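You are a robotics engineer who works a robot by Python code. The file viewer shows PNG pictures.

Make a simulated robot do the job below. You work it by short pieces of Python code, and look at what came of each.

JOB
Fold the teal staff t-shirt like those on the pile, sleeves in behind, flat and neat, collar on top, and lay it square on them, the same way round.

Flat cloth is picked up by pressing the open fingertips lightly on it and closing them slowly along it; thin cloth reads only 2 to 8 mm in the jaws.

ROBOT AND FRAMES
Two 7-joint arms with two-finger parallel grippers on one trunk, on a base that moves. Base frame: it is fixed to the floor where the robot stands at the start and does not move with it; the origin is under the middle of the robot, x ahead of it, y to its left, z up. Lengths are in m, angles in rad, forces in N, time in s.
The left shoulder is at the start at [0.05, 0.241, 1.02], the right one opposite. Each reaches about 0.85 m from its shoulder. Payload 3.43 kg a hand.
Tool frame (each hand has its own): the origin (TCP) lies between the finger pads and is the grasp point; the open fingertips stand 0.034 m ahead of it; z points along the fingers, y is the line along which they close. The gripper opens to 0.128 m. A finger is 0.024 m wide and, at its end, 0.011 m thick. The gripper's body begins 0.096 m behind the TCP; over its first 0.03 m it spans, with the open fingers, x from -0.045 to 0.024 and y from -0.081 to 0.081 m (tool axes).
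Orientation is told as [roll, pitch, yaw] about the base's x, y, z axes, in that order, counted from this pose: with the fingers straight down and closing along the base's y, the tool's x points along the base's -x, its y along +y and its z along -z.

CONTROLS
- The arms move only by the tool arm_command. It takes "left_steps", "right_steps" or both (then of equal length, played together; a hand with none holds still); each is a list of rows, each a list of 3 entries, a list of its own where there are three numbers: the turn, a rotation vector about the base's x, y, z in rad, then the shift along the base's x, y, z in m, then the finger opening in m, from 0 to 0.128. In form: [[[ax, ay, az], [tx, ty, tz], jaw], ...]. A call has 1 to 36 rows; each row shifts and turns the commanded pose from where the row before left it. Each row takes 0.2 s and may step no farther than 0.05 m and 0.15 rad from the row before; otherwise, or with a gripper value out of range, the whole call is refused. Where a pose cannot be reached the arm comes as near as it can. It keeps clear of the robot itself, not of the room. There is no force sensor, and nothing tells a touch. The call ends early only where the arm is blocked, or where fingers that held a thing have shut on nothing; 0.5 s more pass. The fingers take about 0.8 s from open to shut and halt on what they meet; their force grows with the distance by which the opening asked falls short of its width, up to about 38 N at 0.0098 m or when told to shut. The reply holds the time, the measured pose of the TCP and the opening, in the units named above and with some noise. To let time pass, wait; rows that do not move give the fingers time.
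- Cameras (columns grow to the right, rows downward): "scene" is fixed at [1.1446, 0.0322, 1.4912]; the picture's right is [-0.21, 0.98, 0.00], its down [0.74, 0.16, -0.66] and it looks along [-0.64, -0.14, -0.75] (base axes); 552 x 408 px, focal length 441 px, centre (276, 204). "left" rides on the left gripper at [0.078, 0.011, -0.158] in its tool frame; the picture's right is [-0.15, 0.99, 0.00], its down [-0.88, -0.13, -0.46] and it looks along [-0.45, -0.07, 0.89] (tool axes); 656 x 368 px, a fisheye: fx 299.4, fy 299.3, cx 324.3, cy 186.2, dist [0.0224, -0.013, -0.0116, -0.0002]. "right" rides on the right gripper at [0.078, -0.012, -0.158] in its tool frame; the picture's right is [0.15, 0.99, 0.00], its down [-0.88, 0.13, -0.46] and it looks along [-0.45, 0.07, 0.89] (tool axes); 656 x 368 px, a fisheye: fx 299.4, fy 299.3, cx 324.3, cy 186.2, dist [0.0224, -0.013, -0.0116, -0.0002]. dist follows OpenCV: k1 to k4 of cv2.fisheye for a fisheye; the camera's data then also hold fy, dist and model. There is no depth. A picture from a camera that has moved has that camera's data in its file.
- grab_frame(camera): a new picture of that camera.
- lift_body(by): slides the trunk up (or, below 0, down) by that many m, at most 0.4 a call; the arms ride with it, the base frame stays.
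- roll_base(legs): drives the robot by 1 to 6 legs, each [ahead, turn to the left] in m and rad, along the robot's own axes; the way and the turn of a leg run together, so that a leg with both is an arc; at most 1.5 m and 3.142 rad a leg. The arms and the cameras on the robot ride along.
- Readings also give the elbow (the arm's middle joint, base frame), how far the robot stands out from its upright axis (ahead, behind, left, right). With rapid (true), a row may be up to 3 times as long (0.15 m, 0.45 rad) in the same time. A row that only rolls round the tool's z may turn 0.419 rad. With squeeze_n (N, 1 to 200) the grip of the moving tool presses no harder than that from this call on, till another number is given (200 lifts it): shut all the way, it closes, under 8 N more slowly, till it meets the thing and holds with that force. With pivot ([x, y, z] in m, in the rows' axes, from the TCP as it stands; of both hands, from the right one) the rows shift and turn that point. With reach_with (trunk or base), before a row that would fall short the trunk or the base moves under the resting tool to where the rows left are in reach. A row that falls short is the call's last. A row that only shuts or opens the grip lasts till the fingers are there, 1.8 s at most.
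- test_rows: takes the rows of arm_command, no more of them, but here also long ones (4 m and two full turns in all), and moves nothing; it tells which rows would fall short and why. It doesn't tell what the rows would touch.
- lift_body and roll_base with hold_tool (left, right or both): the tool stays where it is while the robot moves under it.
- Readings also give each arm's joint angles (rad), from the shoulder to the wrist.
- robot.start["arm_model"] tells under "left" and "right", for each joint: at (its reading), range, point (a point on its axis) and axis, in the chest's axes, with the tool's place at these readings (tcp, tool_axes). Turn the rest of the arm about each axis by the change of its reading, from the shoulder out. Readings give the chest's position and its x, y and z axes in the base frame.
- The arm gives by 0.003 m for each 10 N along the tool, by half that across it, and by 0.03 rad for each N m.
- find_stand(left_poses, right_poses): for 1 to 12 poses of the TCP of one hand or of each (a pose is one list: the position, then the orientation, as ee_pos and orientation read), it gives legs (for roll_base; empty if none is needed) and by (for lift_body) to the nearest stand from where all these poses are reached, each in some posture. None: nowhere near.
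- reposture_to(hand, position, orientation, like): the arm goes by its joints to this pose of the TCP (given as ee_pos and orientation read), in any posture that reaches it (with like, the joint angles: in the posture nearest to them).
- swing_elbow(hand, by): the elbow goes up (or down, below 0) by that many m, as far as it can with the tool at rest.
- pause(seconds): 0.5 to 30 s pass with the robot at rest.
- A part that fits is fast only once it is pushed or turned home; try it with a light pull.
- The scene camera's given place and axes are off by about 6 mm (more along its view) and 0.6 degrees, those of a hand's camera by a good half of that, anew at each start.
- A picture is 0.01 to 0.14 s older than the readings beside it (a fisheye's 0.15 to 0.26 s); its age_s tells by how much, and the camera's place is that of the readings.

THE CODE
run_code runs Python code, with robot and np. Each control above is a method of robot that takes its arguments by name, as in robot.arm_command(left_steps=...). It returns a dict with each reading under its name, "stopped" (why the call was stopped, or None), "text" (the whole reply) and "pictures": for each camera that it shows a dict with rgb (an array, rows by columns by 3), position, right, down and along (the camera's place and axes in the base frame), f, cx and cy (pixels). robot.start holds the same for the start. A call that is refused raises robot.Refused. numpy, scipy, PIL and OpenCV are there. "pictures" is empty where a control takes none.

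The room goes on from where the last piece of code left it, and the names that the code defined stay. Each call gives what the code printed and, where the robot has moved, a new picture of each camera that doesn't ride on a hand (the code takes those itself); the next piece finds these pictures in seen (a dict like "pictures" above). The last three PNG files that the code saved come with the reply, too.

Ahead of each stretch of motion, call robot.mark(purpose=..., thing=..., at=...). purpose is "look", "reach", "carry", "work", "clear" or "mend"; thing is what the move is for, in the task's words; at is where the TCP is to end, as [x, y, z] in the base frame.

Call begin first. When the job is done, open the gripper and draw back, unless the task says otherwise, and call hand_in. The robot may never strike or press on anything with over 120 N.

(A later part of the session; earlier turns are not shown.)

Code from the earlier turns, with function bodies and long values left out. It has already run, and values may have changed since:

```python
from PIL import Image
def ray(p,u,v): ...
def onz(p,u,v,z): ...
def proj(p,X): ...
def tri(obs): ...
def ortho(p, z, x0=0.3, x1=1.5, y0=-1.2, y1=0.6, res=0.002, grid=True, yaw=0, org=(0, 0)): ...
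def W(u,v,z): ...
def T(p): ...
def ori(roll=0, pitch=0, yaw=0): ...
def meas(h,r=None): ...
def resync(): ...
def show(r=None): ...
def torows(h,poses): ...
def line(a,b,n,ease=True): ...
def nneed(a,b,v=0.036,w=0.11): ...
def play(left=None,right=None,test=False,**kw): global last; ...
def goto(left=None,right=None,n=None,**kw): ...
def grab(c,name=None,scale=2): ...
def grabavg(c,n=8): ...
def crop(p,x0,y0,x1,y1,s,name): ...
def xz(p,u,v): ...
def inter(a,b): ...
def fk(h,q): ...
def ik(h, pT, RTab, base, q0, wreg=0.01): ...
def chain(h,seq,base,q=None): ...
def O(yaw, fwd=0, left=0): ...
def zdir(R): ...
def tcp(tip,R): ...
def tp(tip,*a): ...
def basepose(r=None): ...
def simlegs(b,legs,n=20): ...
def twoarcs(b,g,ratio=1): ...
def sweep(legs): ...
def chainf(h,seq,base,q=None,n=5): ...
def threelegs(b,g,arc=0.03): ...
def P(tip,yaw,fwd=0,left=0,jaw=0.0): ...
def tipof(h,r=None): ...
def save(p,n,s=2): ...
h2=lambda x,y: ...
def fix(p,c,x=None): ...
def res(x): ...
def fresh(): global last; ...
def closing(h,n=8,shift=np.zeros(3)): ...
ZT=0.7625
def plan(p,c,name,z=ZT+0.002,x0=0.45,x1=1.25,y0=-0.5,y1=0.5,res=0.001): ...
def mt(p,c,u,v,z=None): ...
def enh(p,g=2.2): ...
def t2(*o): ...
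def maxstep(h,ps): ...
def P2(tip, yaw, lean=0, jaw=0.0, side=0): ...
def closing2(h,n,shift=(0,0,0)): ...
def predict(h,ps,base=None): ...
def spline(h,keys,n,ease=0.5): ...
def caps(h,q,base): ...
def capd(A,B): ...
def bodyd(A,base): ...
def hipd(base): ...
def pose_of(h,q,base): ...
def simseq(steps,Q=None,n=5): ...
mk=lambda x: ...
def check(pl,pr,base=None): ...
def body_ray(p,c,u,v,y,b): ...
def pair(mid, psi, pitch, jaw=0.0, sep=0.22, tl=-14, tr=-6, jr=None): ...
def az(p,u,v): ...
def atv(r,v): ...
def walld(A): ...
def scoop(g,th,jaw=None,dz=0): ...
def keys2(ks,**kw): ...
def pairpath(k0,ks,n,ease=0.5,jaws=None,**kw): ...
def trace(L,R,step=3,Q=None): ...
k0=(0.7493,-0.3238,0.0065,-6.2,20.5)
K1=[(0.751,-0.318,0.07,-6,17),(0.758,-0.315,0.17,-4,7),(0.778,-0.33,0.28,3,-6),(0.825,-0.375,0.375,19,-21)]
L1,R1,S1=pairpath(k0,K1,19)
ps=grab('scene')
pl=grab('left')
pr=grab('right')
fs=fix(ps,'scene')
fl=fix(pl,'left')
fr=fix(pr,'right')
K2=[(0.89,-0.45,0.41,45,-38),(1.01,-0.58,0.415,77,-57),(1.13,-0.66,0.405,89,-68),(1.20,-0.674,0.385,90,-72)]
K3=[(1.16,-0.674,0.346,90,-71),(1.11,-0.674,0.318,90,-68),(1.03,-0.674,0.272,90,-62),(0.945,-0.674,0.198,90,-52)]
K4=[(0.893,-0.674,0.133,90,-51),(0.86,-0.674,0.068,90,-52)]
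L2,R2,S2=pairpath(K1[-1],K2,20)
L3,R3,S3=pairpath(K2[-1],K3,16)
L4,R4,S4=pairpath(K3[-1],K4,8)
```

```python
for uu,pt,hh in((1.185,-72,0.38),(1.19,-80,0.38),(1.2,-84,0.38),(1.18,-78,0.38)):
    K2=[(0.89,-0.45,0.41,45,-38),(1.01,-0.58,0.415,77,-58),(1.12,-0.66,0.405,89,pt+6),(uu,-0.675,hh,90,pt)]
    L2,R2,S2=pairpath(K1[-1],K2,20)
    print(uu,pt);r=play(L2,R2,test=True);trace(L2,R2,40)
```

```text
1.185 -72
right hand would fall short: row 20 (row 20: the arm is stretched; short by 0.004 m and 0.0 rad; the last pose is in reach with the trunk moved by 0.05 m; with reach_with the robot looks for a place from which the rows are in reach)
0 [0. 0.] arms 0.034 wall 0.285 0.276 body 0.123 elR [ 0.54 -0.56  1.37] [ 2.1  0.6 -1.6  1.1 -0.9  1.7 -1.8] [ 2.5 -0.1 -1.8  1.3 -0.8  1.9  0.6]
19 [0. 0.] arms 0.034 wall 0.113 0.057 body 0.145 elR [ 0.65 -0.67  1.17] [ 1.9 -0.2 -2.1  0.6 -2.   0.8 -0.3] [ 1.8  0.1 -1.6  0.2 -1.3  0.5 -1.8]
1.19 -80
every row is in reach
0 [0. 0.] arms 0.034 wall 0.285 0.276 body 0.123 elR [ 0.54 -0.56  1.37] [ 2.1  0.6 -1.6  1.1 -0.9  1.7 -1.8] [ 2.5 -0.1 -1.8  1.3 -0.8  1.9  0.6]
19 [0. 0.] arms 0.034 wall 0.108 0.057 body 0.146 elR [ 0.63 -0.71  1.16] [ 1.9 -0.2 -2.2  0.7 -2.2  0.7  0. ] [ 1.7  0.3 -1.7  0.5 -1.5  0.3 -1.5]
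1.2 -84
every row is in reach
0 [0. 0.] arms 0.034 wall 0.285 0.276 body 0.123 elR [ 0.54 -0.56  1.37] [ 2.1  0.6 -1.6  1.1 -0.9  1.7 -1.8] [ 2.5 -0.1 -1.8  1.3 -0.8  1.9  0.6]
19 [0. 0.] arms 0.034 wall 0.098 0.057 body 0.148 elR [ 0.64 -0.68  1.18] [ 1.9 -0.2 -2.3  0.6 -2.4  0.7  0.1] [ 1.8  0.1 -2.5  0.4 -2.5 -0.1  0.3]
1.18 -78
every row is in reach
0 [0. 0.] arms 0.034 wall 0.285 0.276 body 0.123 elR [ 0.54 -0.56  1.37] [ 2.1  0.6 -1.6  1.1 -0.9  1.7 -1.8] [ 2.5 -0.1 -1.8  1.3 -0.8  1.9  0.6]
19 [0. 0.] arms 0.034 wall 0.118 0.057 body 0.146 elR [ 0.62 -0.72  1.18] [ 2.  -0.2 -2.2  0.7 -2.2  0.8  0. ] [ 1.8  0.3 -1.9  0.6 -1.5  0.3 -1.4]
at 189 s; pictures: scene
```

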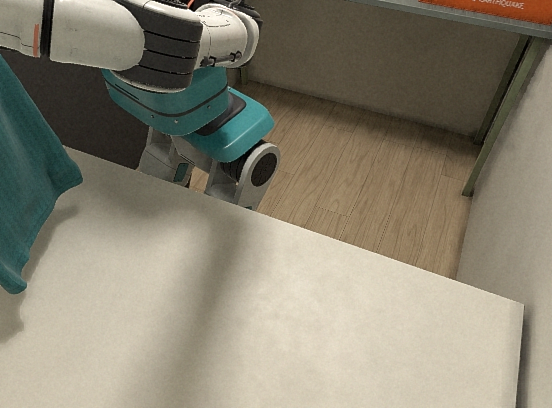

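```python
K2=[(0.89,-0.45,0.41,45,-38),(1.01,-0.58,0.415,77,-58),(1.12,-0.66,0.405,89,-73),(1.185,-0.675,0.385,90,-79)]
L2,R2,S2=pairpath(K1[-1],K2,24,ease=0.8)
if check(L2,R2):
    robot.mark(purpose='carry',thing='folded teal staff t-shirt',at=list(map(float,L2[-1][0])))
    play(L2,R2);show()
    pl=grab('left'); pr=grab('right')
    save(pl,'l.png'); save(pr,'r.png')
```

```text
err 0.000 arms 0.034 wall 0.057 (row 23) body 0.120 qL [ 1.94 -0.19 -2.21  0.68 -2.21  0.75  0.01] qR [ 1.76  0.29 -1.81  0.53 -1.45  0.26 -1.46] elR [ 0.62 -0.72  1.17]
every row is in reach
left T [ 1.1519 -0.5569  1.1537] rpy [-79.2   2.8  76.2] gap 0.0067 err [-0.0007  0.0001 -0.0001] elbow [ 0.76 -0.25  1.21] q [1.895, -0.176, -2.096, 0.651, -2.286, 0.771, -0.047]
right T [ 1.1515 -0.7814  1.1535] rpy [ 79.2  -1.2 -95.7] gap 0.0067 err [-0.0003  0.0001 -0.0005] elbow [ 0.63 -0.71  1.17] q [1.735, 0.265, -1.717, 0.471, -1.415, 0.283, -1.583]
base [ 0.385 -0.315] -17.2 chest [0.3108, -0.3837, 1.1195] out [0.91, 0.28, 0.3, 0.36] clock 194.5 stopped None
at 196 s; pictures: scene, l.png, r.png
```

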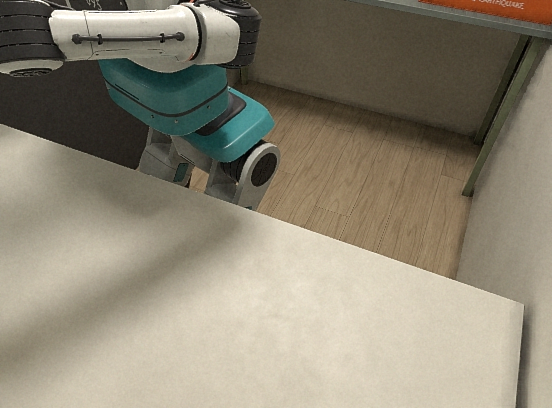

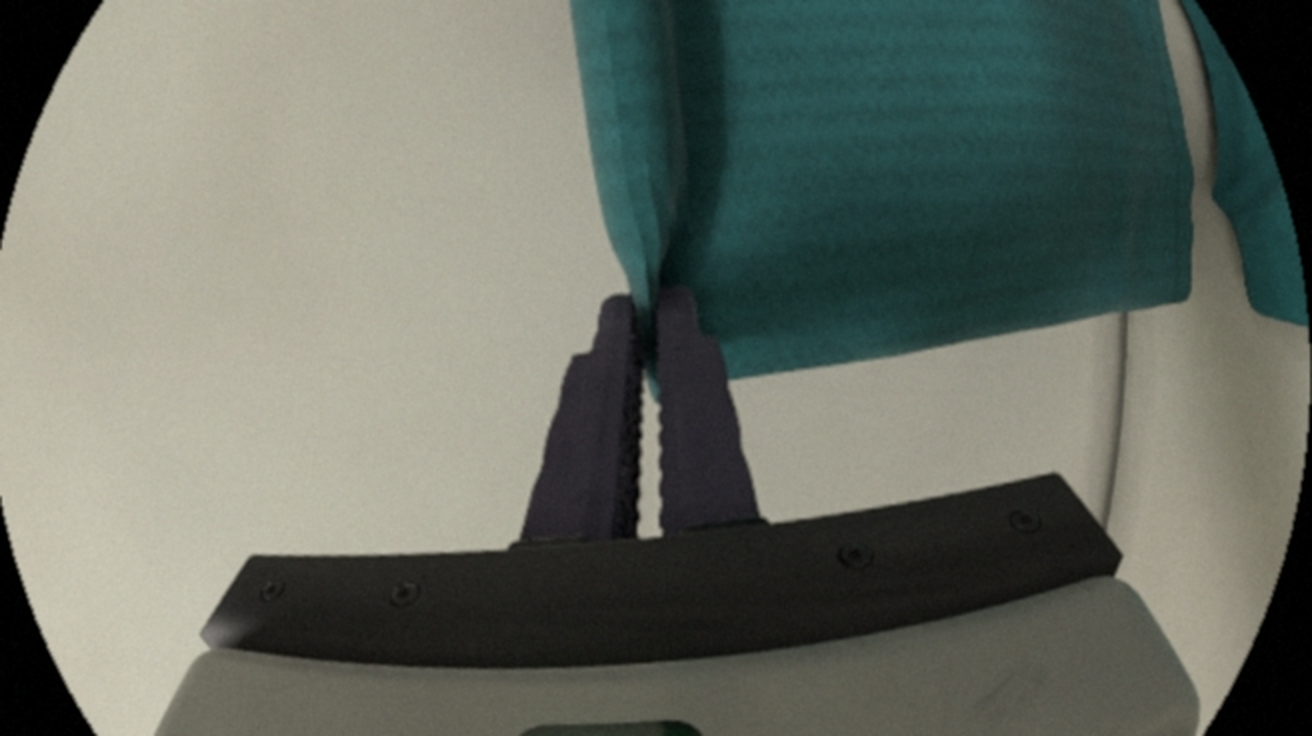

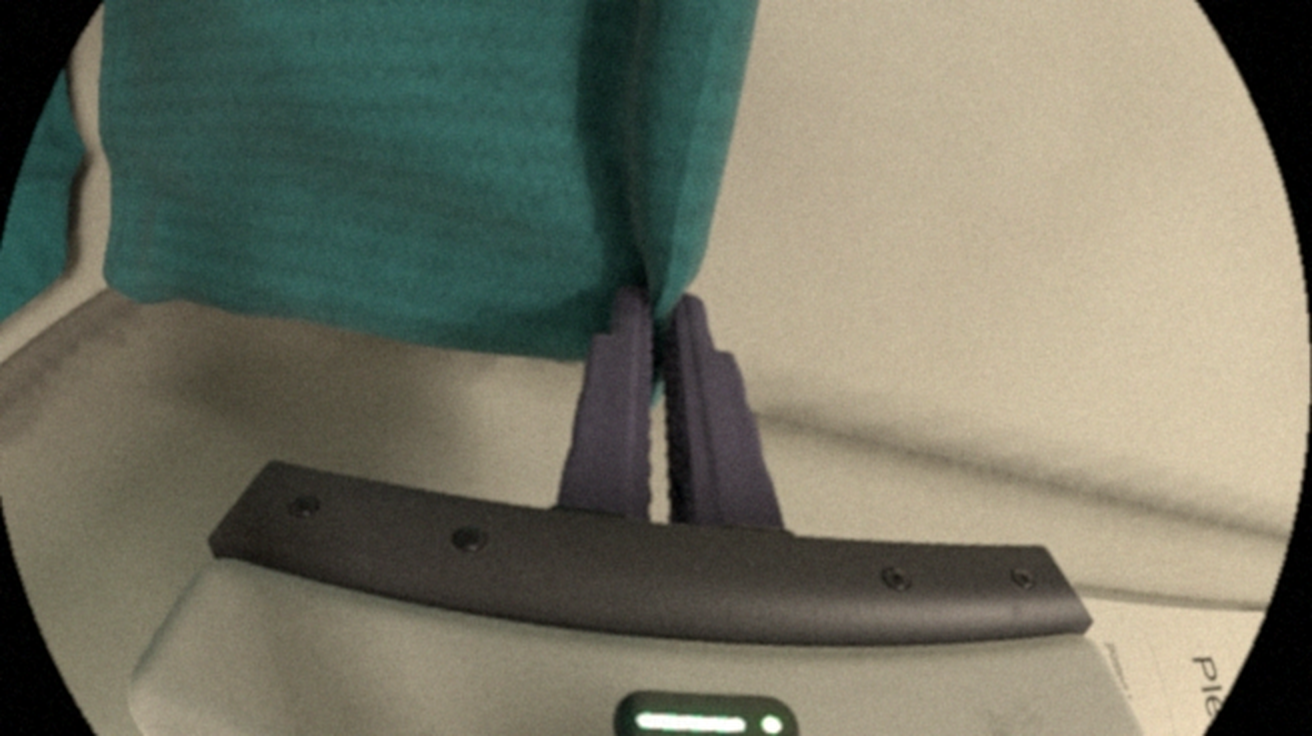

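```python
for hh in(0.07,0.08,0.09,0.10):
    print(hh,'L corner',mt(pl,'left',*h2(1189,299),ZT+hh),'L mid',mt(pl,'left',*h2(1160,5),ZT+hh),'R corner',mt(pr,'right',*h2(108,286),ZT+hh),'R mid',mt(pr,'right',*h2(104,5),ZT+hh))
print('pile L shoulder',mt(pl,'left',*h2(1252,308),0.808),'neck',mt(pl,'left',*h2(1213,193),0.81),'R shoulder',mt(pr,'right',*h2(62,278),0.808),'neck',mt(pr,'right',*h2(86,150),0.81))
plan(pl,'left','l.png',z=ZT+0.08,x0=1.0,x1=1.35,y0=-0.92,y1=-0.42,res=0.0006)
plan(pr,'right','r.png',z=ZT+0.08,x0=1.0,x1=1.35,y0=-0.92,y1=-0.42,res=0.0006)
HANG2=(pl,pr)
```

```text
0.07 L corner [ 1.1862 -0.5348  0.8325] L mid [ 1.1777 -0.7101  0.8325] R corner [ 1.1648 -0.8218  0.8325] R mid [ 1.1801 -0.6591  0.8325]
0.08 L corner [ 1.1803 -0.5364  0.8425] L mid [ 1.172  -0.7067  0.8425] R corner [ 1.1599 -0.8178  0.8425] R mid [ 1.1747 -0.6599  0.8425]
0.09 L corner [ 1.1744 -0.5381  0.8525] L mid [ 1.1664 -0.7032  0.8525] R corner [ 1.1549 -0.8138  0.8525] R mid [ 1.1693 -0.6607  0.8525]
0.1 L corner [ 1.1685 -0.5398  0.8625] L mid [ 1.1607 -0.6998  0.8625] R corner [ 1.15   -0.8097  0.8625] R mid [ 1.1639 -0.6615  0.8625]
pile L shoulder [ 1.1478 -0.5323  0.808 ] neck [ 1.1757 -0.5976  0.81  ] R shoulder [ 1.1435 -0.8099  0.808 ] neck [ 1.1768 -0.743   0.81  ]
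at 196 s; pictures: l.png, r.png
```

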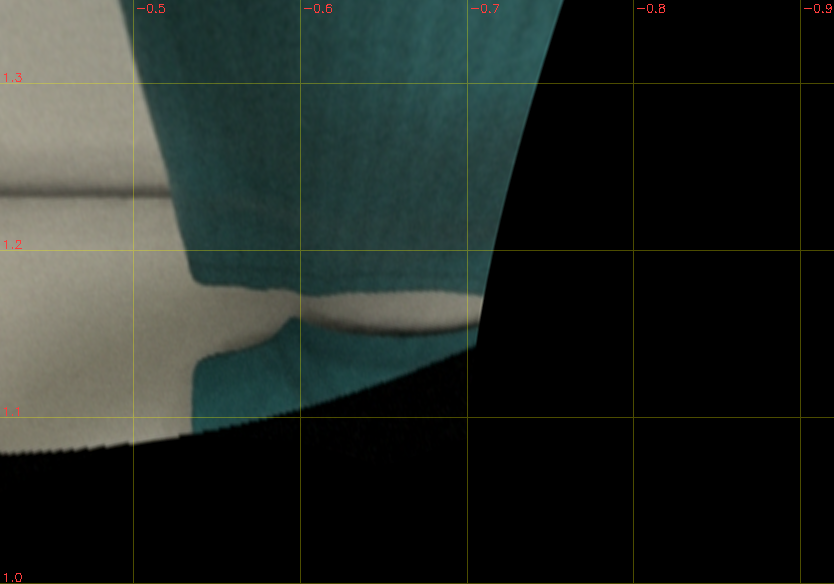

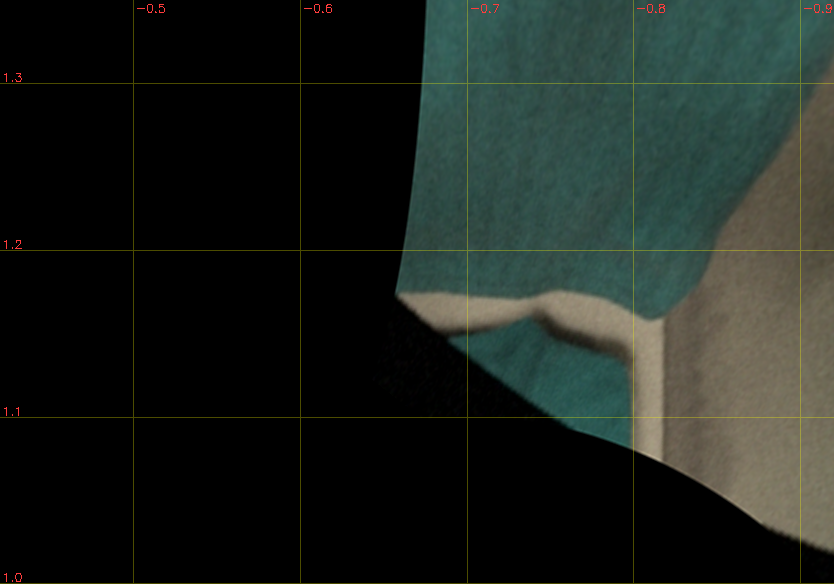

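```python
def onu(p,c,x,y,u):
    a=mt(p,c,x,y,0.5).astype(float);o=T(fix(p,c)['position']);d=a-o
    return (o+d*(u-o[0])/d[0]).round(4)
for uu in(1.18,1.195):
    print(uu,'L',[onu(pl,'left',*h2(x,y),uu).tolist() for x,y in((735,379),(900,355),(1050,323),(1185,301))])
    print(uu,'R',[onu(pr,'right',*h2(x,y),uu).tolist() for x,y in((580,360),(400,345),(250,313),(140,302))])
```

```text
1.18 L [[1.18, -0.5397, 1.1243], [1.18, -0.5374, 1.0571], [1.18, -0.5387, 0.9736], [1.18, -0.5359, 0.8483]]
1.18 R [[1.18, -0.8056, 1.1224], [1.18, -0.8191, 1.0438], [1.18, -0.8235, 0.9523], [1.18, -0.8381, 0.8429]]
1.195 L [[1.195, -0.5357, 1.1203], [1.195, -0.5332, 1.048], [1.195, -0.5346, 0.9581], [1.195, -0.5316, 0.8232]]
1.195 R [[1.195, -0.8154, 1.1185], [1.195, -0.83, 1.0334], [1.195, -0.8348, 0.9343], [1.195, -0.8507, 0.8159]]
at 196 s; pictures: none, as the robot has not moved
```

```python
V=-0.671
K3=[(1.172,-0.672,0.354,90,-78),(1.138,V,0.334,90,-75),(1.09,V,0.313,90,-71),(1.01,V,0.265,90,-62),(0.925,V,0.188,90,-50)]
L3,R3,S3=pairpath(K2[-1],K3,22,ease=0.6)
if check(L3,R3):
    play(L3,R3);show()
    pl=grab('left'); pr=grab('right')
    save(pl,'l.png'); save(pr,'r.png')
```

```text
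err 0.000 arms 0.034 wall 0.032 (row 11) body 0.145 qL [ 2.04 -0.1  -2.05  1.6  -2.05  1.18  0.52] qR [ 1.86  1.06 -1.93  1.82 -2.1   0.75 -0.78] elR [ 0.44 -0.86  1.16]
every row is in reach
left T [ 0.8998 -0.5522  0.9714] rpy [-50.9   9.   79.1] gap 0.0067 err [ 0.0002  0.0005 -0.0003] elbow [ 0.76 -0.22  1.23] q [1.979, -0.066, -1.995, 1.592, -2.103, 1.23, 0.478]
right T [ 0.8991 -0.7772  0.9716] rpy [ 50.1  -3.9 -94.5] gap 0.0065 err [ 0.0001  0.0003 -0.0006] elbow [ 0.44 -0.85  1.18] q [1.981, 1.018, -2.089, 1.799, -2.079, 0.686, -0.731]
base [ 0.385 -0.315] -17.2 chest [0.3109, -0.3837, 1.1187] out [0.67, 0.28, 0.3, 0.57] clock 200.7 stopped None
at 201 s; pictures: scene, l.png, r.png
```

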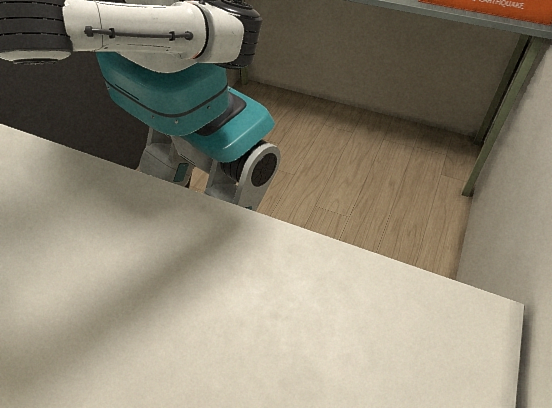

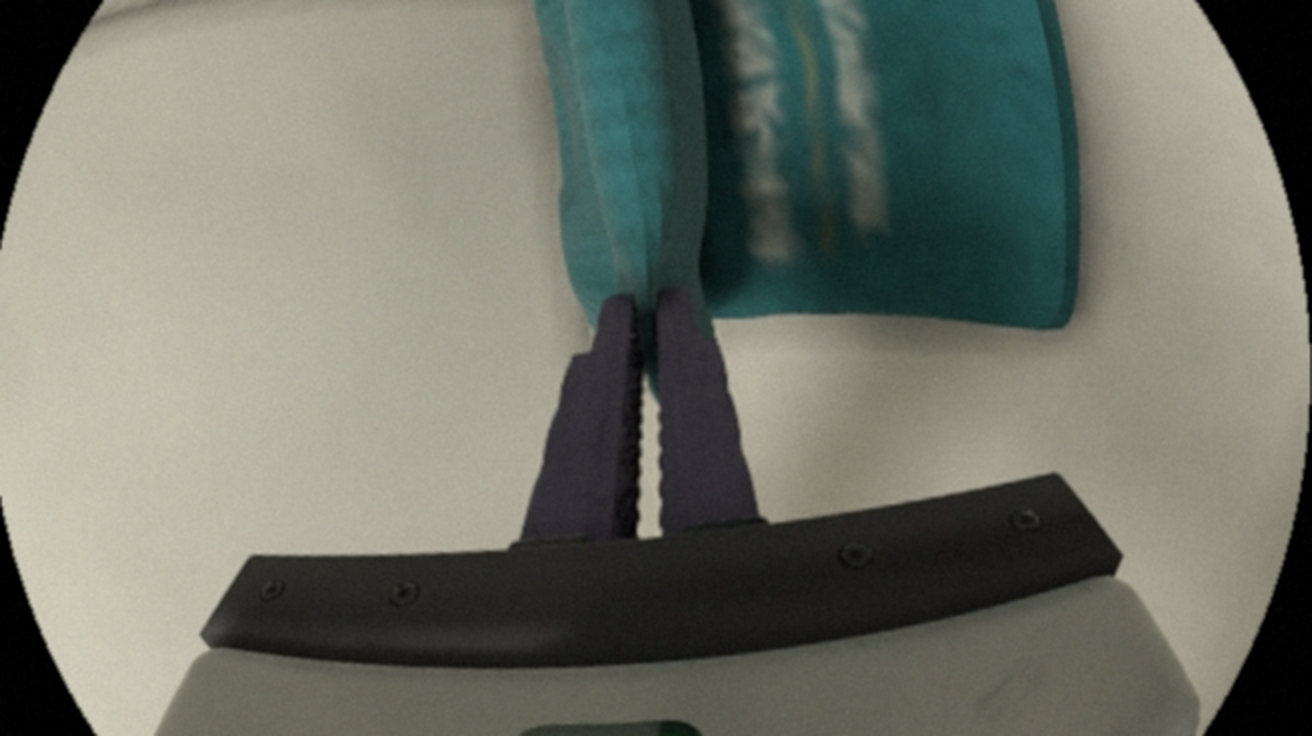

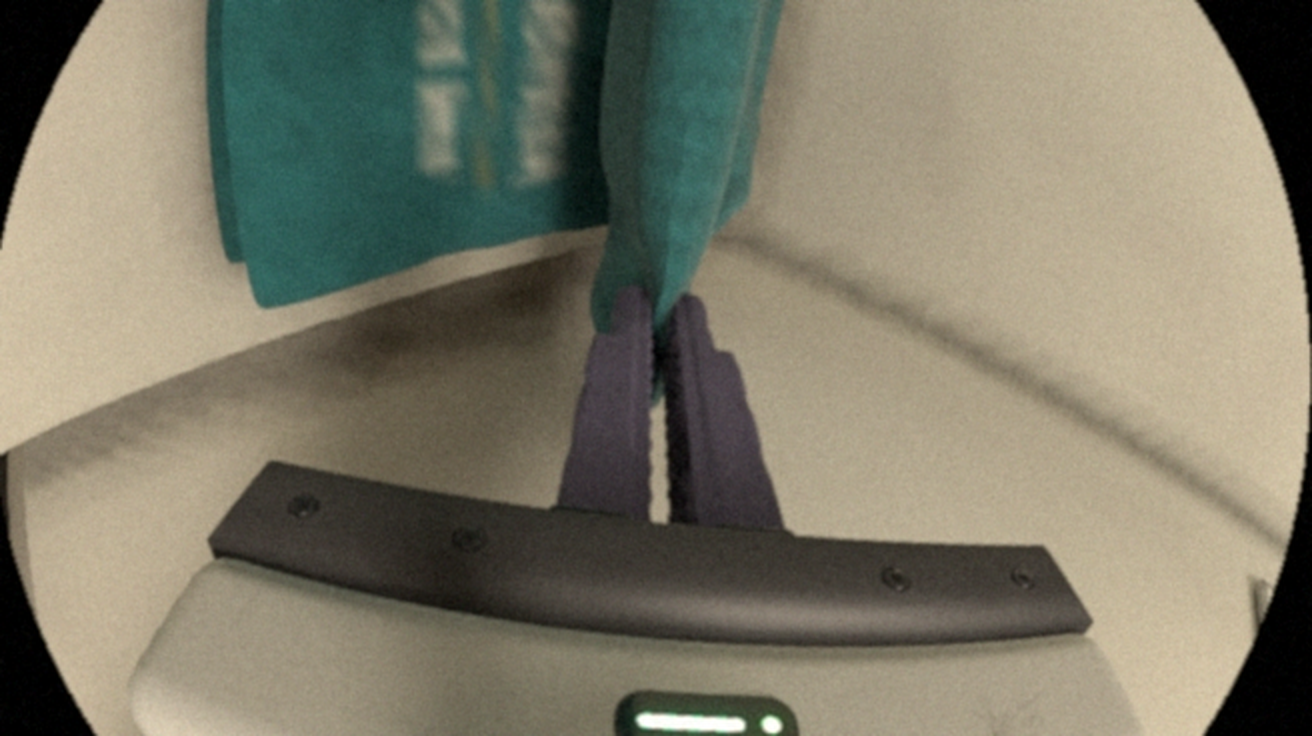

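```python
plan(pl,'left','l.png',z=0.82,x0=0.75,x1=1.3,y0=-0.92,y1=-0.42,res=0.0007)
plan(pr,'right','r.png',z=0.82,x0=0.75,x1=1.3,y0=-0.92,y1=-0.42,res=0.0007)
for z in(0.80,0.81):
  print(z,'pile near L',mt(pl,'left',*h2(1060,326),z),mt(pl,'left',*h2(1062,150),z),mt(pl,'left',*h2(1040,5),z),'R',mt(pr,'right',*h2(262,305),z),mt(pr,'right',*h2(225,100),z),mt(pr,'right',*h2(225,5),z))
MID=(pl,pr)
```

```text
0.8 pile near L [ 0.8327 -0.5331  0.8   ] [ 0.8262 -0.6098  0.8   ] [ 0.8235 -0.675   0.8   ] R [ 0.8294 -0.8087  0.8   ] [ 0.8232 -0.714   0.8   ] [ 0.8231 -0.6748  0.8   ]
0.81 pile near L [ 0.8301 -0.5351  0.81  ] [ 0.8239 -0.6089  0.81  ] [ 0.8213 -0.6718  0.81  ] R [ 0.8272 -0.8038  0.81  ] [ 0.8213 -0.7128  0.81  ] [ 0.8212 -0.6751  0.81  ]
at 201 s; pictures: l.png, r.png
```

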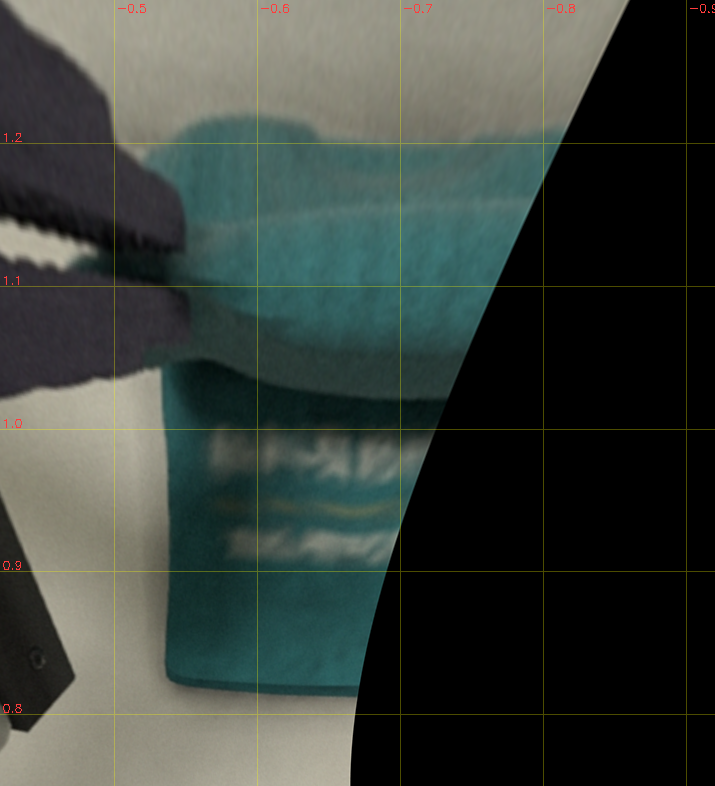

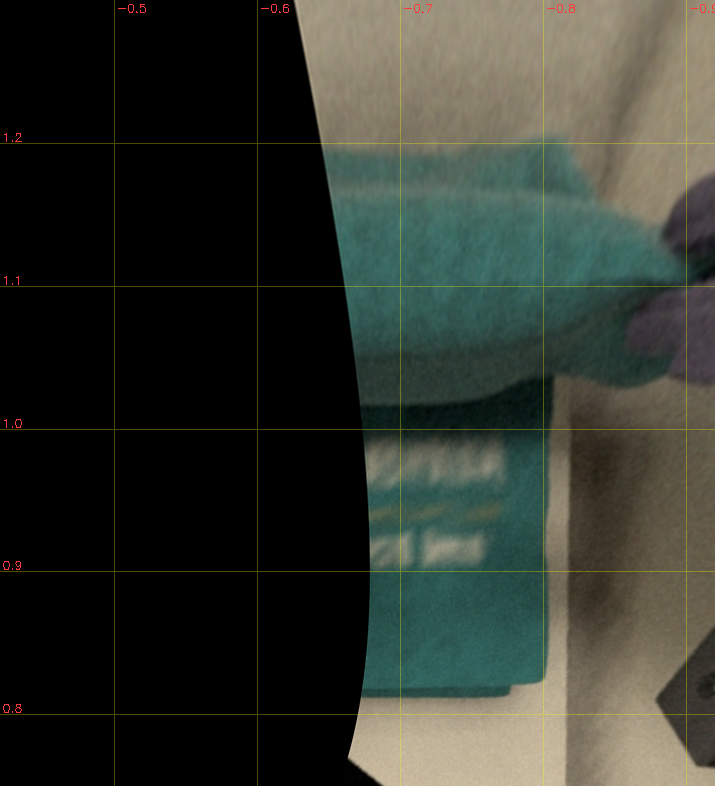

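```python
K4=[(0.885,V,0.137,90,-51),(0.857,V,0.092,90,-55),(0.844,V,0.066,90,-58)]
L4,R4,S4=pairpath(K3[-1],K4,10,ease=0.7)
if check(L4,R4):
    robot.mark(purpose='carry',thing='folded teal staff t-shirt',at=list(map(float,L4[-1][0])))
    play(L4,R4);show()
    pl=grab('left'); pr=grab('right')
    save(pl,'l.png'); save(pr,'r.png')
```

```text
err 0.000 arms 0.034 wall 0.025 (row 7) body 0.085 qL [ 1.6  -0.24 -2.08  1.66 -2.53  1.57  0.77] qR [ 0.61  1.27 -0.99  2.04 -2.83  0.63 -0.55] elR [ 0.34 -0.86  1.04]
every row is in reach
left T [ 0.817  -0.5523  0.8475] rpy [-59.4   7.5  78. ] gap 0.0067 err [0.0011 0.0003 0.0015] elbow [ 0.75 -0.28  1.14] q [1.663, -0.281, -2.145, 1.655, -2.473, 1.52, 0.833]
right T [ 0.8157 -0.7766  0.8472] rpy [ 58.4  -3.  -95. ] gap 0.0065 err [0.0006 0.0007 0.0008] elbow [ 0.35 -0.86  1.05] q [0.735, 1.278, -1.134, 2.03, -2.862, 0.606, -0.49]
base [ 0.385 -0.315] -17.2 chest [0.3107, -0.3834, 1.1196] out [0.59, 0.28, 0.3, 0.6] clock 203.5 stopped None
at 205 s; pictures: scene, l.png, r.png
```

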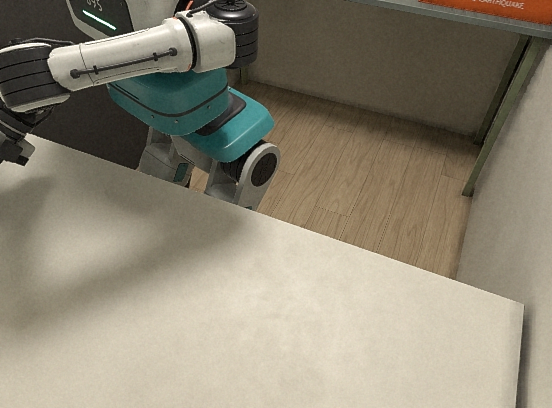

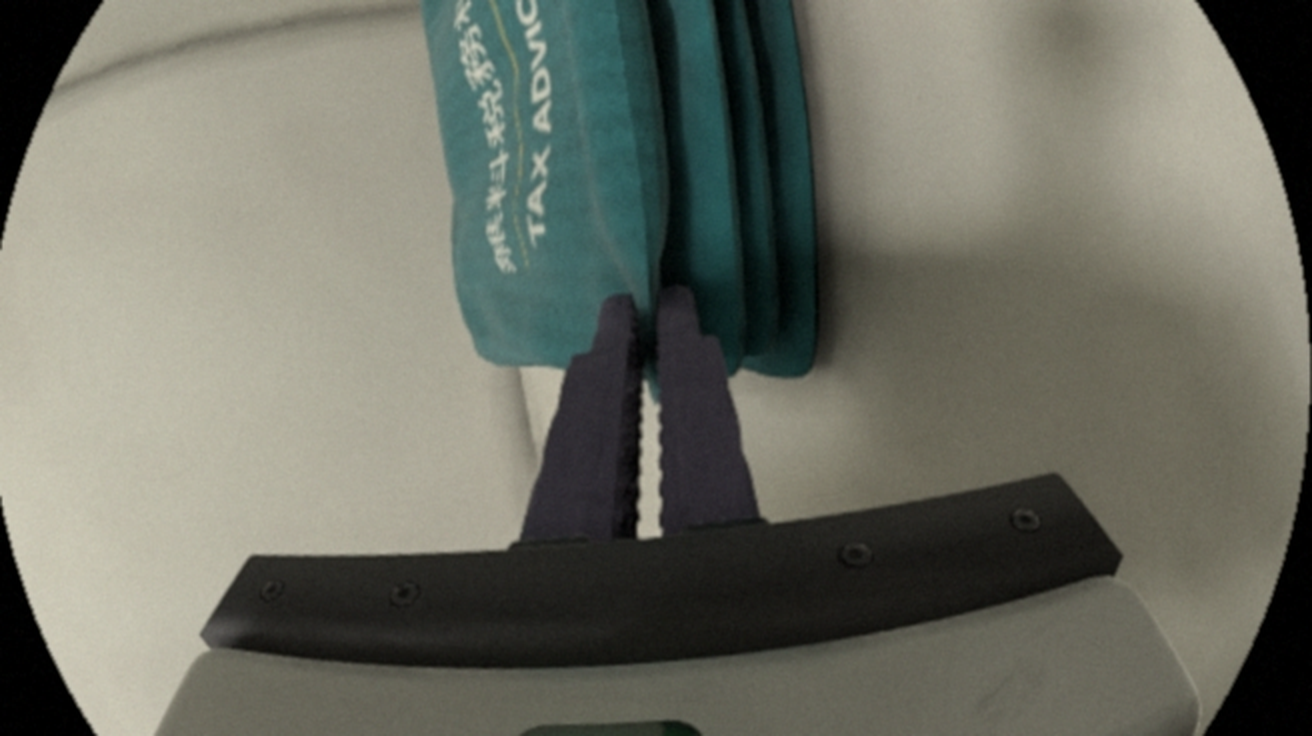

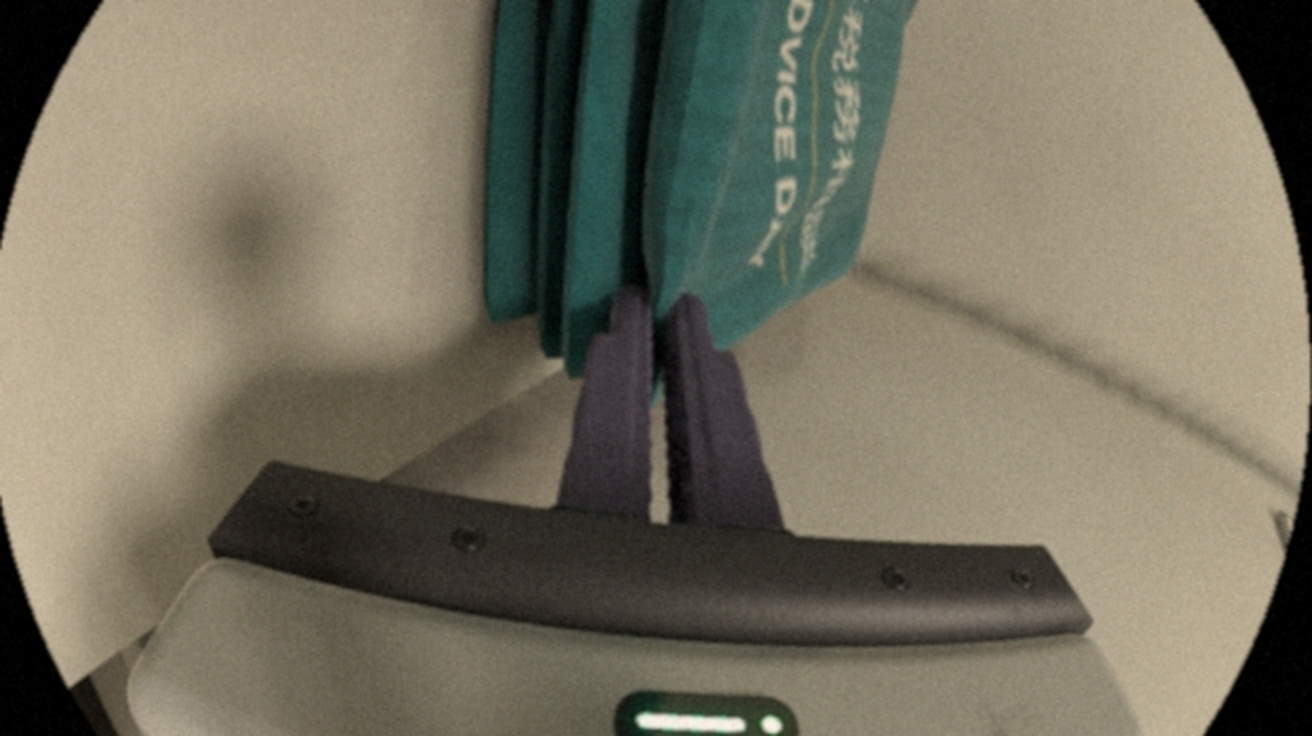

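```python
FIN=(pl,pr)
plan(pl,'left','l.png',z=0.838,x0=0.75,x1=1.3,y0=-0.92,y1=-0.42,res=0.0007)
plan(pr,'right','r.png',z=0.838,x0=0.75,x1=1.3,y0=-0.92,y1=-0.42,res=0.0007)
fl=fix(pl,'left');fr=fix(pr,'right')
print('V');t2((fl,*h2(533,52)),(fr,*h2(793,52)))
print('D');t2((fl,*h2(538,85)),(fr,*h2(797,15)))
```

```text
V
[ 0.9235 -0.6828] h 0.0684 [0.0016, 0.0016]
D
[ 0.9255 -0.6668] h 0.0667 [0.002, 0.002]
at 205 s; pictures: l.png, r.png
```

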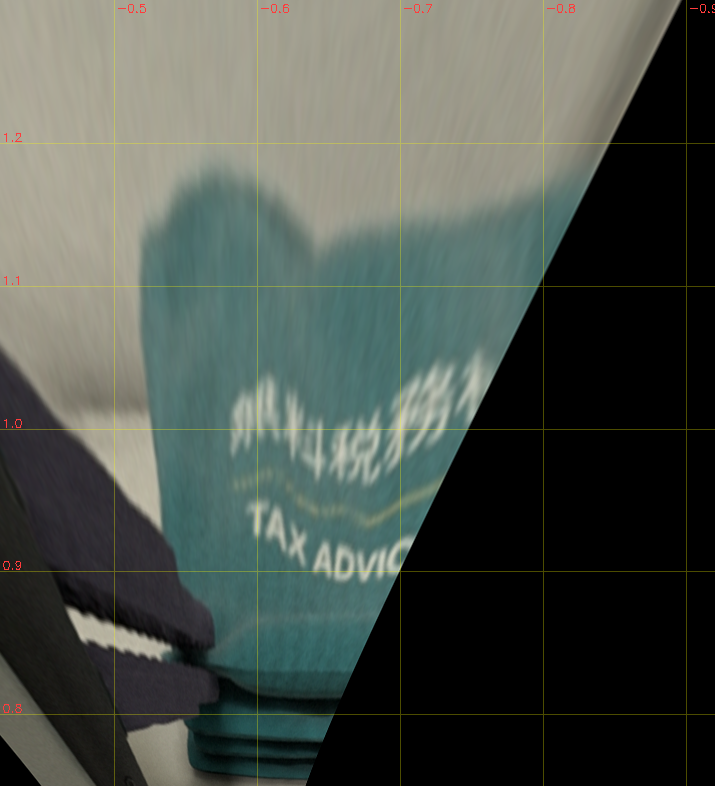

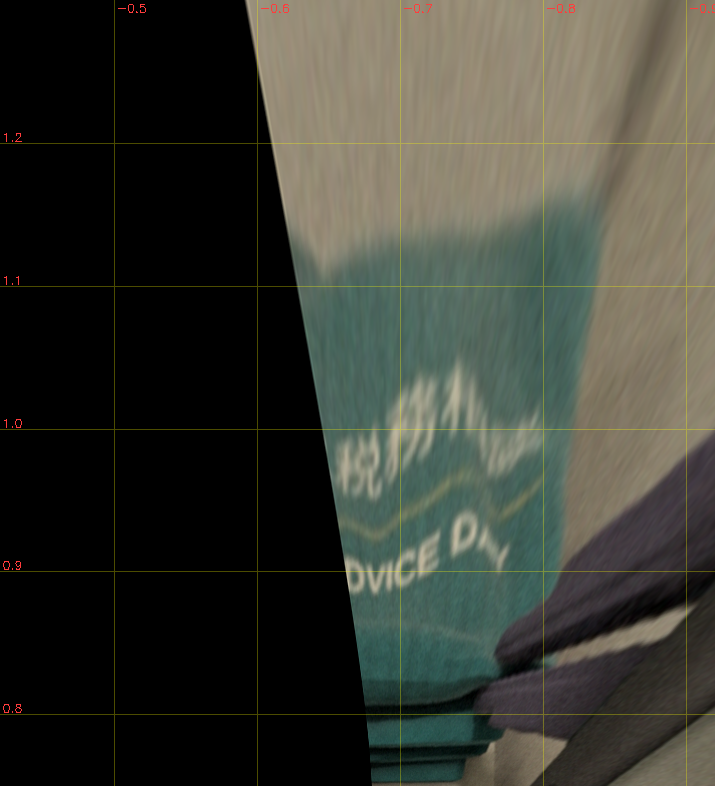

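```python
def pp(u,h,pt,j,v=V,**kw): return pair((u,v,ZT+h),90,pt,j,**kw)
# open with the lower finger staying where it is
o=[pp(0.8435,0.068,-58,0.012),pp(0.845,0.0715,-58,0.02),pp(0.846,0.075,-57,0.026),pp(0.846,0.076,-56,0.028)]
ks=[pp(0.828,0.080,-51,0.03),pp(0.808,0.092,-44,0.034),pp(0.795,0.14,-38,0.04,tl=-18,tr=-4),pp(0.815,0.24,-33,0.05,tl=-25,tr=0,sep=0.25)]
Lo=[x[0] for x in o];Ro=[x[1] for x in o]
Lw=spline(Lo[-1],[k[0] for k in ks],13);Rw=spline(Ro[-1],[k[1] for k in ks],13)
print(len(Lw),len(Rw));print(check(Lo+Lw,Ro+Rw));trace(Lo+Lw,Ro+Rw,2)
for p in Lw[:6]: print((T(p[0])+0.034*zdir(p[1])).round(3),p[2])
```

```text
13 13
err 0.000 arms 0.034 wall 0.023 (row 16) body 0.084 qL [ 1.97  0.17 -1.64  1.9  -1.91  1.29  0.44] qR [ 1.22  1.13 -0.77  1.84 -1.77  1.53 -1.28] elR [ 0.41 -0.86  1.08]
every row is in reach
True
0 [0. 0.] arms 0.034 wall 0.256 0.036 body 0.084 elR [ 0.34 -0.86  1.04] [ 1.7 -0.3 -2.1  1.7 -2.5  1.5  0.8] [ 0.6  1.3 -1.   2.  -2.8  0.6 -0.5]
2 [0. 0.] arms 0.034 wall 0.256 0.035 body 0.089 elR [ 0.35 -0.86  1.04] [ 1.7 -0.3 -2.1  1.7 -2.4  1.5  0.8] [ 0.7  1.3 -1.   2.1 -2.8  0.7 -0.6]
4 [0. 0.] arms 0.034 wall 0.256 0.034 body 0.090 elR [ 0.35 -0.86  1.04] [ 1.7 -0.2 -2.1  1.7 -2.4  1.5  0.8] [ 0.7  1.3 -1.   2.1 -2.7  0.7 -0.7]
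6 [0. 0.] arms 0.034 wall 0.256 0.033 body 0.088 elR [ 0.34 -0.86  1.05] [ 1.7 -0.2 -2.1  1.7 -2.4  1.5  0.8] [ 0.7  1.3 -1.   2.1 -2.6  0.7 -0.7]
8 [0. 0.] arms 0.034 wall 0.256 0.031 body 0.087 elR [ 0.34 -0.86  1.06] [ 1.8 -0.2 -2.   1.7 -2.3  1.4  0.8] [ 0.8  1.3 -1.   2.1 -2.5  0.8 -0.8]
10 [0. 0.] arms 0.036 wall 0.258 0.029 body 0.090 elR [ 0.34 -0.87  1.07] [ 1.8 -0.2 -2.   1.8 -2.1  1.4  0.8] [ 0.8  1.3 -1.   2.1 -2.3  0.9 -0.9]
12 [0. 0.] arms 0.054 wall 0.271 0.027 body 0.093 elR [ 0.35 -0.87  1.08] [ 1.9 -0.1 -1.9  1.8 -2.1  1.3  0.7] [ 1.   1.3 -0.9  2.1 -2.   1.1 -1.1]
14 [0. 0.] arms 0.087 wall 0.292 0.027 body 0.107 elR [ 0.38 -0.87  1.08] [ 1.9  0.  -1.7  1.9 -2.   1.3  0.6] [ 1.1  1.2 -0.8  2.  -1.9  1.3 -1.2]
16 [0. 0.] arms 0.124 wall 0.313 0.023 body 0.124 elR [ 0.41 -0.86  1.08] [ 2.   0.2 -1.6  1.9 -1.9  1.3  0.4] [ 1.2  1.1 -0.8  1.8 -1.8  1.5 -1.3]
[ 0.843 -0.561  0.839] 0.02822547003779833
[ 0.839 -0.561  0.839] 0.028634855001584393
[ 0.833 -0.561  0.841] 0.029270069285242742
[ 0.827 -0.561  0.843] 0.03013030958983002
[ 0.819 -0.561  0.846] 0.03138856017956793
[ 0.811 -0.561  0.851] 0.03306669674102223
at 208 s; pictures: scene
```

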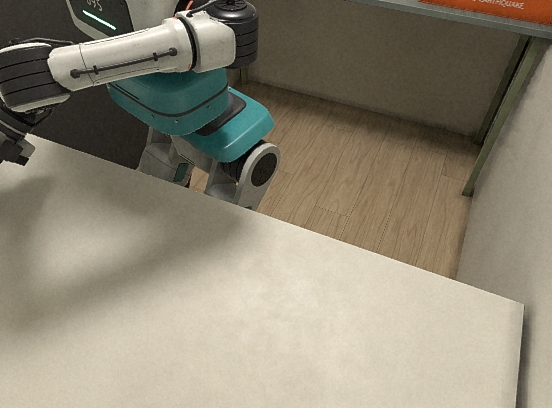

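```python
ks=[pp(0.828,0.079,-51,0.03),pp(0.808,0.090,-44,0.034),pp(0.795,0.14,-38,0.04,v=-0.665,tl=-18,tr=-5),pp(0.815,0.24,-33,0.05,v=-0.652,tl=-25,tr=-4,sep=0.24)]
Lw=spline(Lo[-1],[k[0] for k in ks],13);Rw=spline(Ro[-1],[k[1] for k in ks],13)
if len(Lw)==len(Rw) and check(Lo+Lw,Ro+Rw):
    robot.mark(purpose='clear',thing='folded teal staff t-shirt',at=list(map(float,Lw[-1][0])))
    play(Lo+Lw,Ro+Rw);show()
    pl=grab('left'); pr=grab('right')
    save(pl,'l.png'); save(pr,'r.png')
    plan(pl,'left','p.png',z=0.835,x0=0.75,x1=1.3,y0=-0.92,y1=-0.42,res=0.0007)
```

```text
err 0.000 arms 0.034 wall 0.027 (row 13) body 0.084 qL [ 1.96  0.22 -1.63  1.95 -1.91  1.31  0.44] qR [ 1.24  1.08 -0.79  1.94 -1.87  1.59 -1.14] elR [ 0.43 -0.86  1.08]
every row is in reach
left T [ 0.7984 -0.5171  1.0282] rpy [-35.8  20.8  75.6] gap 0.0511 err [ 0.0003  0.0005 -0.0001] elbow [ 0.79 -0.14  1.22] q [1.904, 0.222, -1.587, 1.944, -1.946, 1.349, 0.41]
right T [ 0.7967 -0.7694  1.0309] rpy [ 33.2  -3.4 -92.3] gap 0.0497 err [ 0.0002  0.0002 -0.    ] elbow [ 0.42 -0.86  1.1 ] q [1.367, 1.121, -0.955, 1.923, -1.827, 1.515, -1.124]
base [ 0.385 -0.315] -17.2 chest [0.3108, -0.3836, 1.1195] out [0.58, 0.28, 0.34, 0.58] clock 212.2 stopped None
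at 212 s; pictures: scene, l.png, r.png, p.png
```

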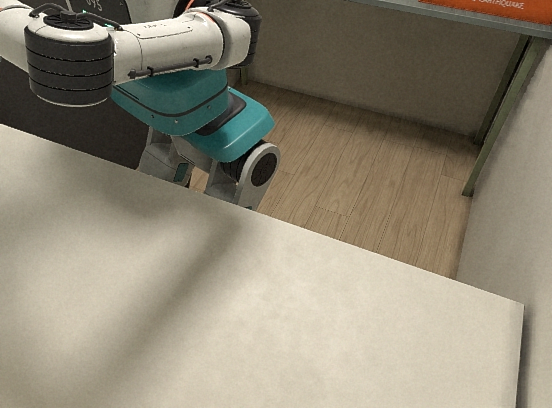

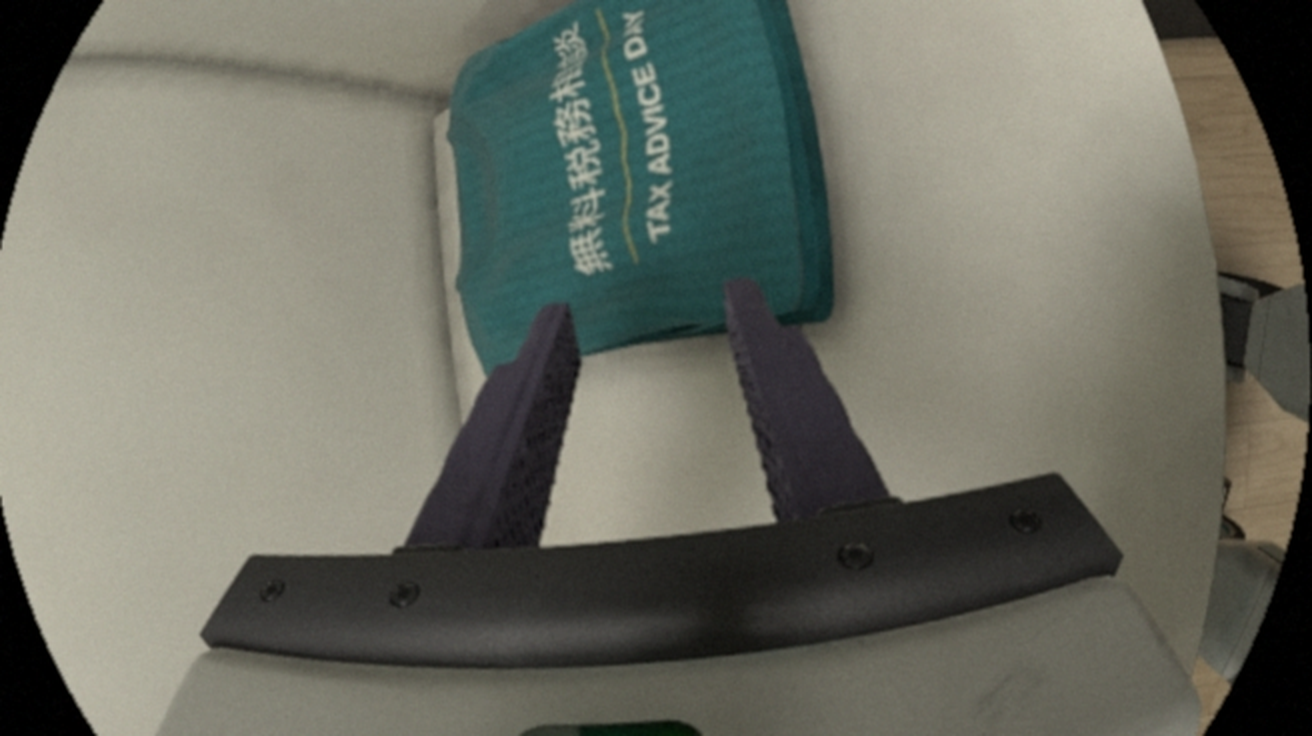

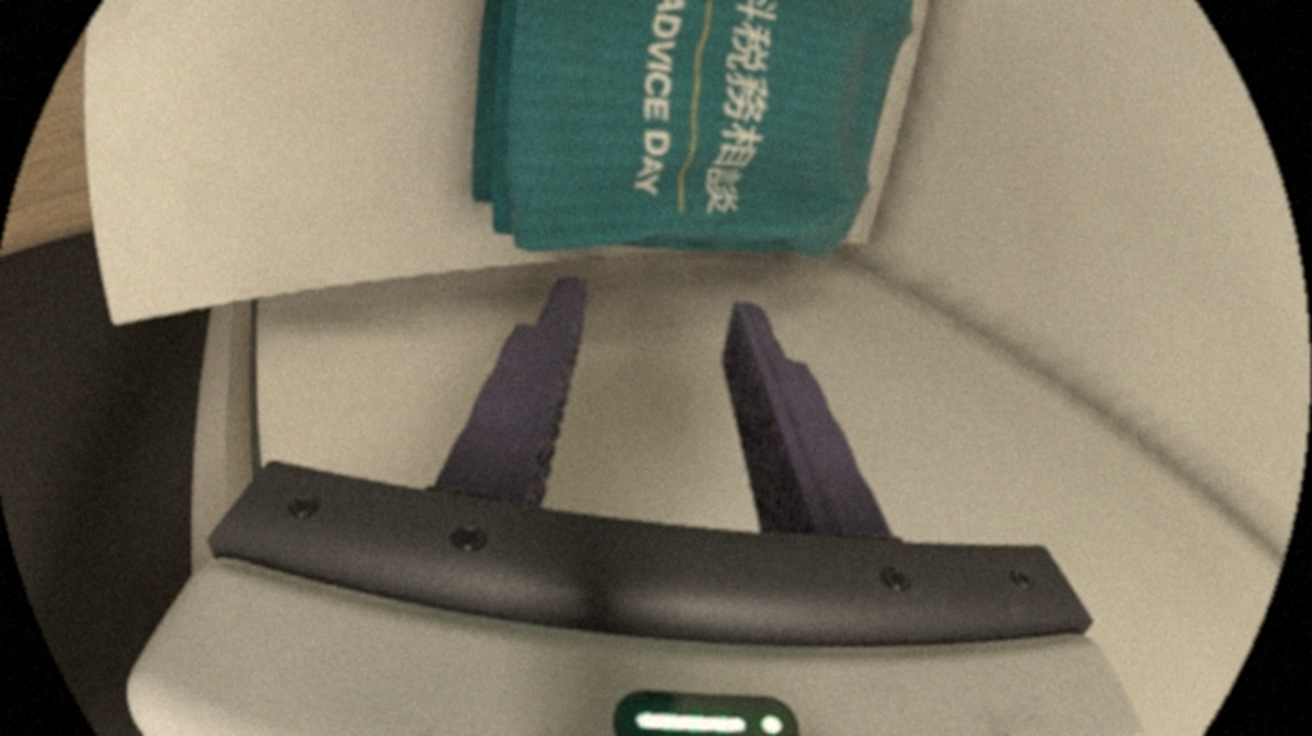

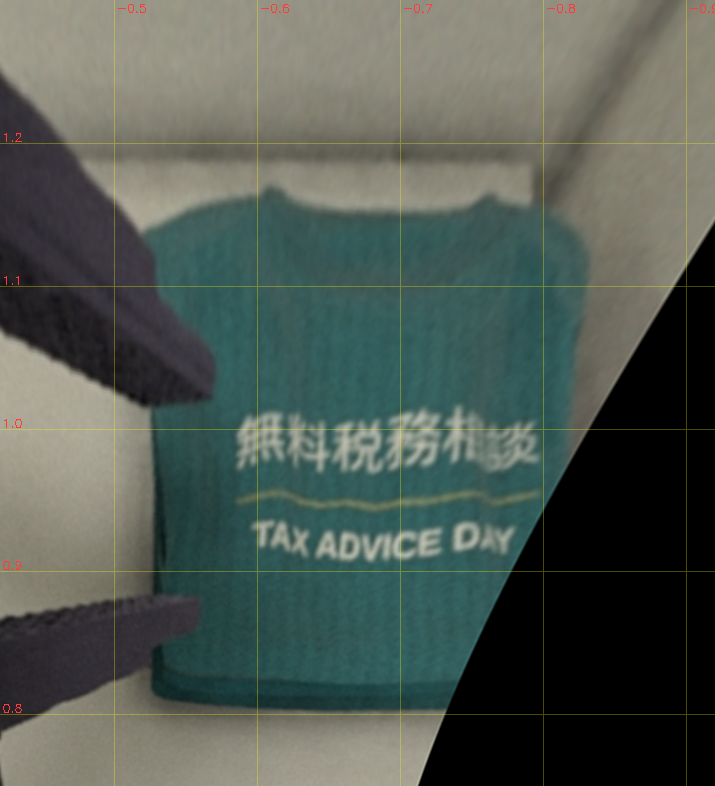

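```python
pl=grabavg('left',8);pr=grabavg('right',8);INS=(pl,pr)
a=plan(pl,'left',None,z=0.833,x0=0.77,x1=1.22,y0=-0.88,y1=-0.48,res=0.0006)
b=plan(pr,'right',None,z=0.833,x0=0.77,x1=1.22,y0=-0.88,y1=-0.48,res=0.0006)
Image.fromarray(np.hstack([a,b])).save('p.png')
crop(pl,205,0,435,200,5,'l.png');crop(pr,225,0,475,140,5,'r.png')
```

```text
at 212 s; pictures: p.png, l.png, r.png
```

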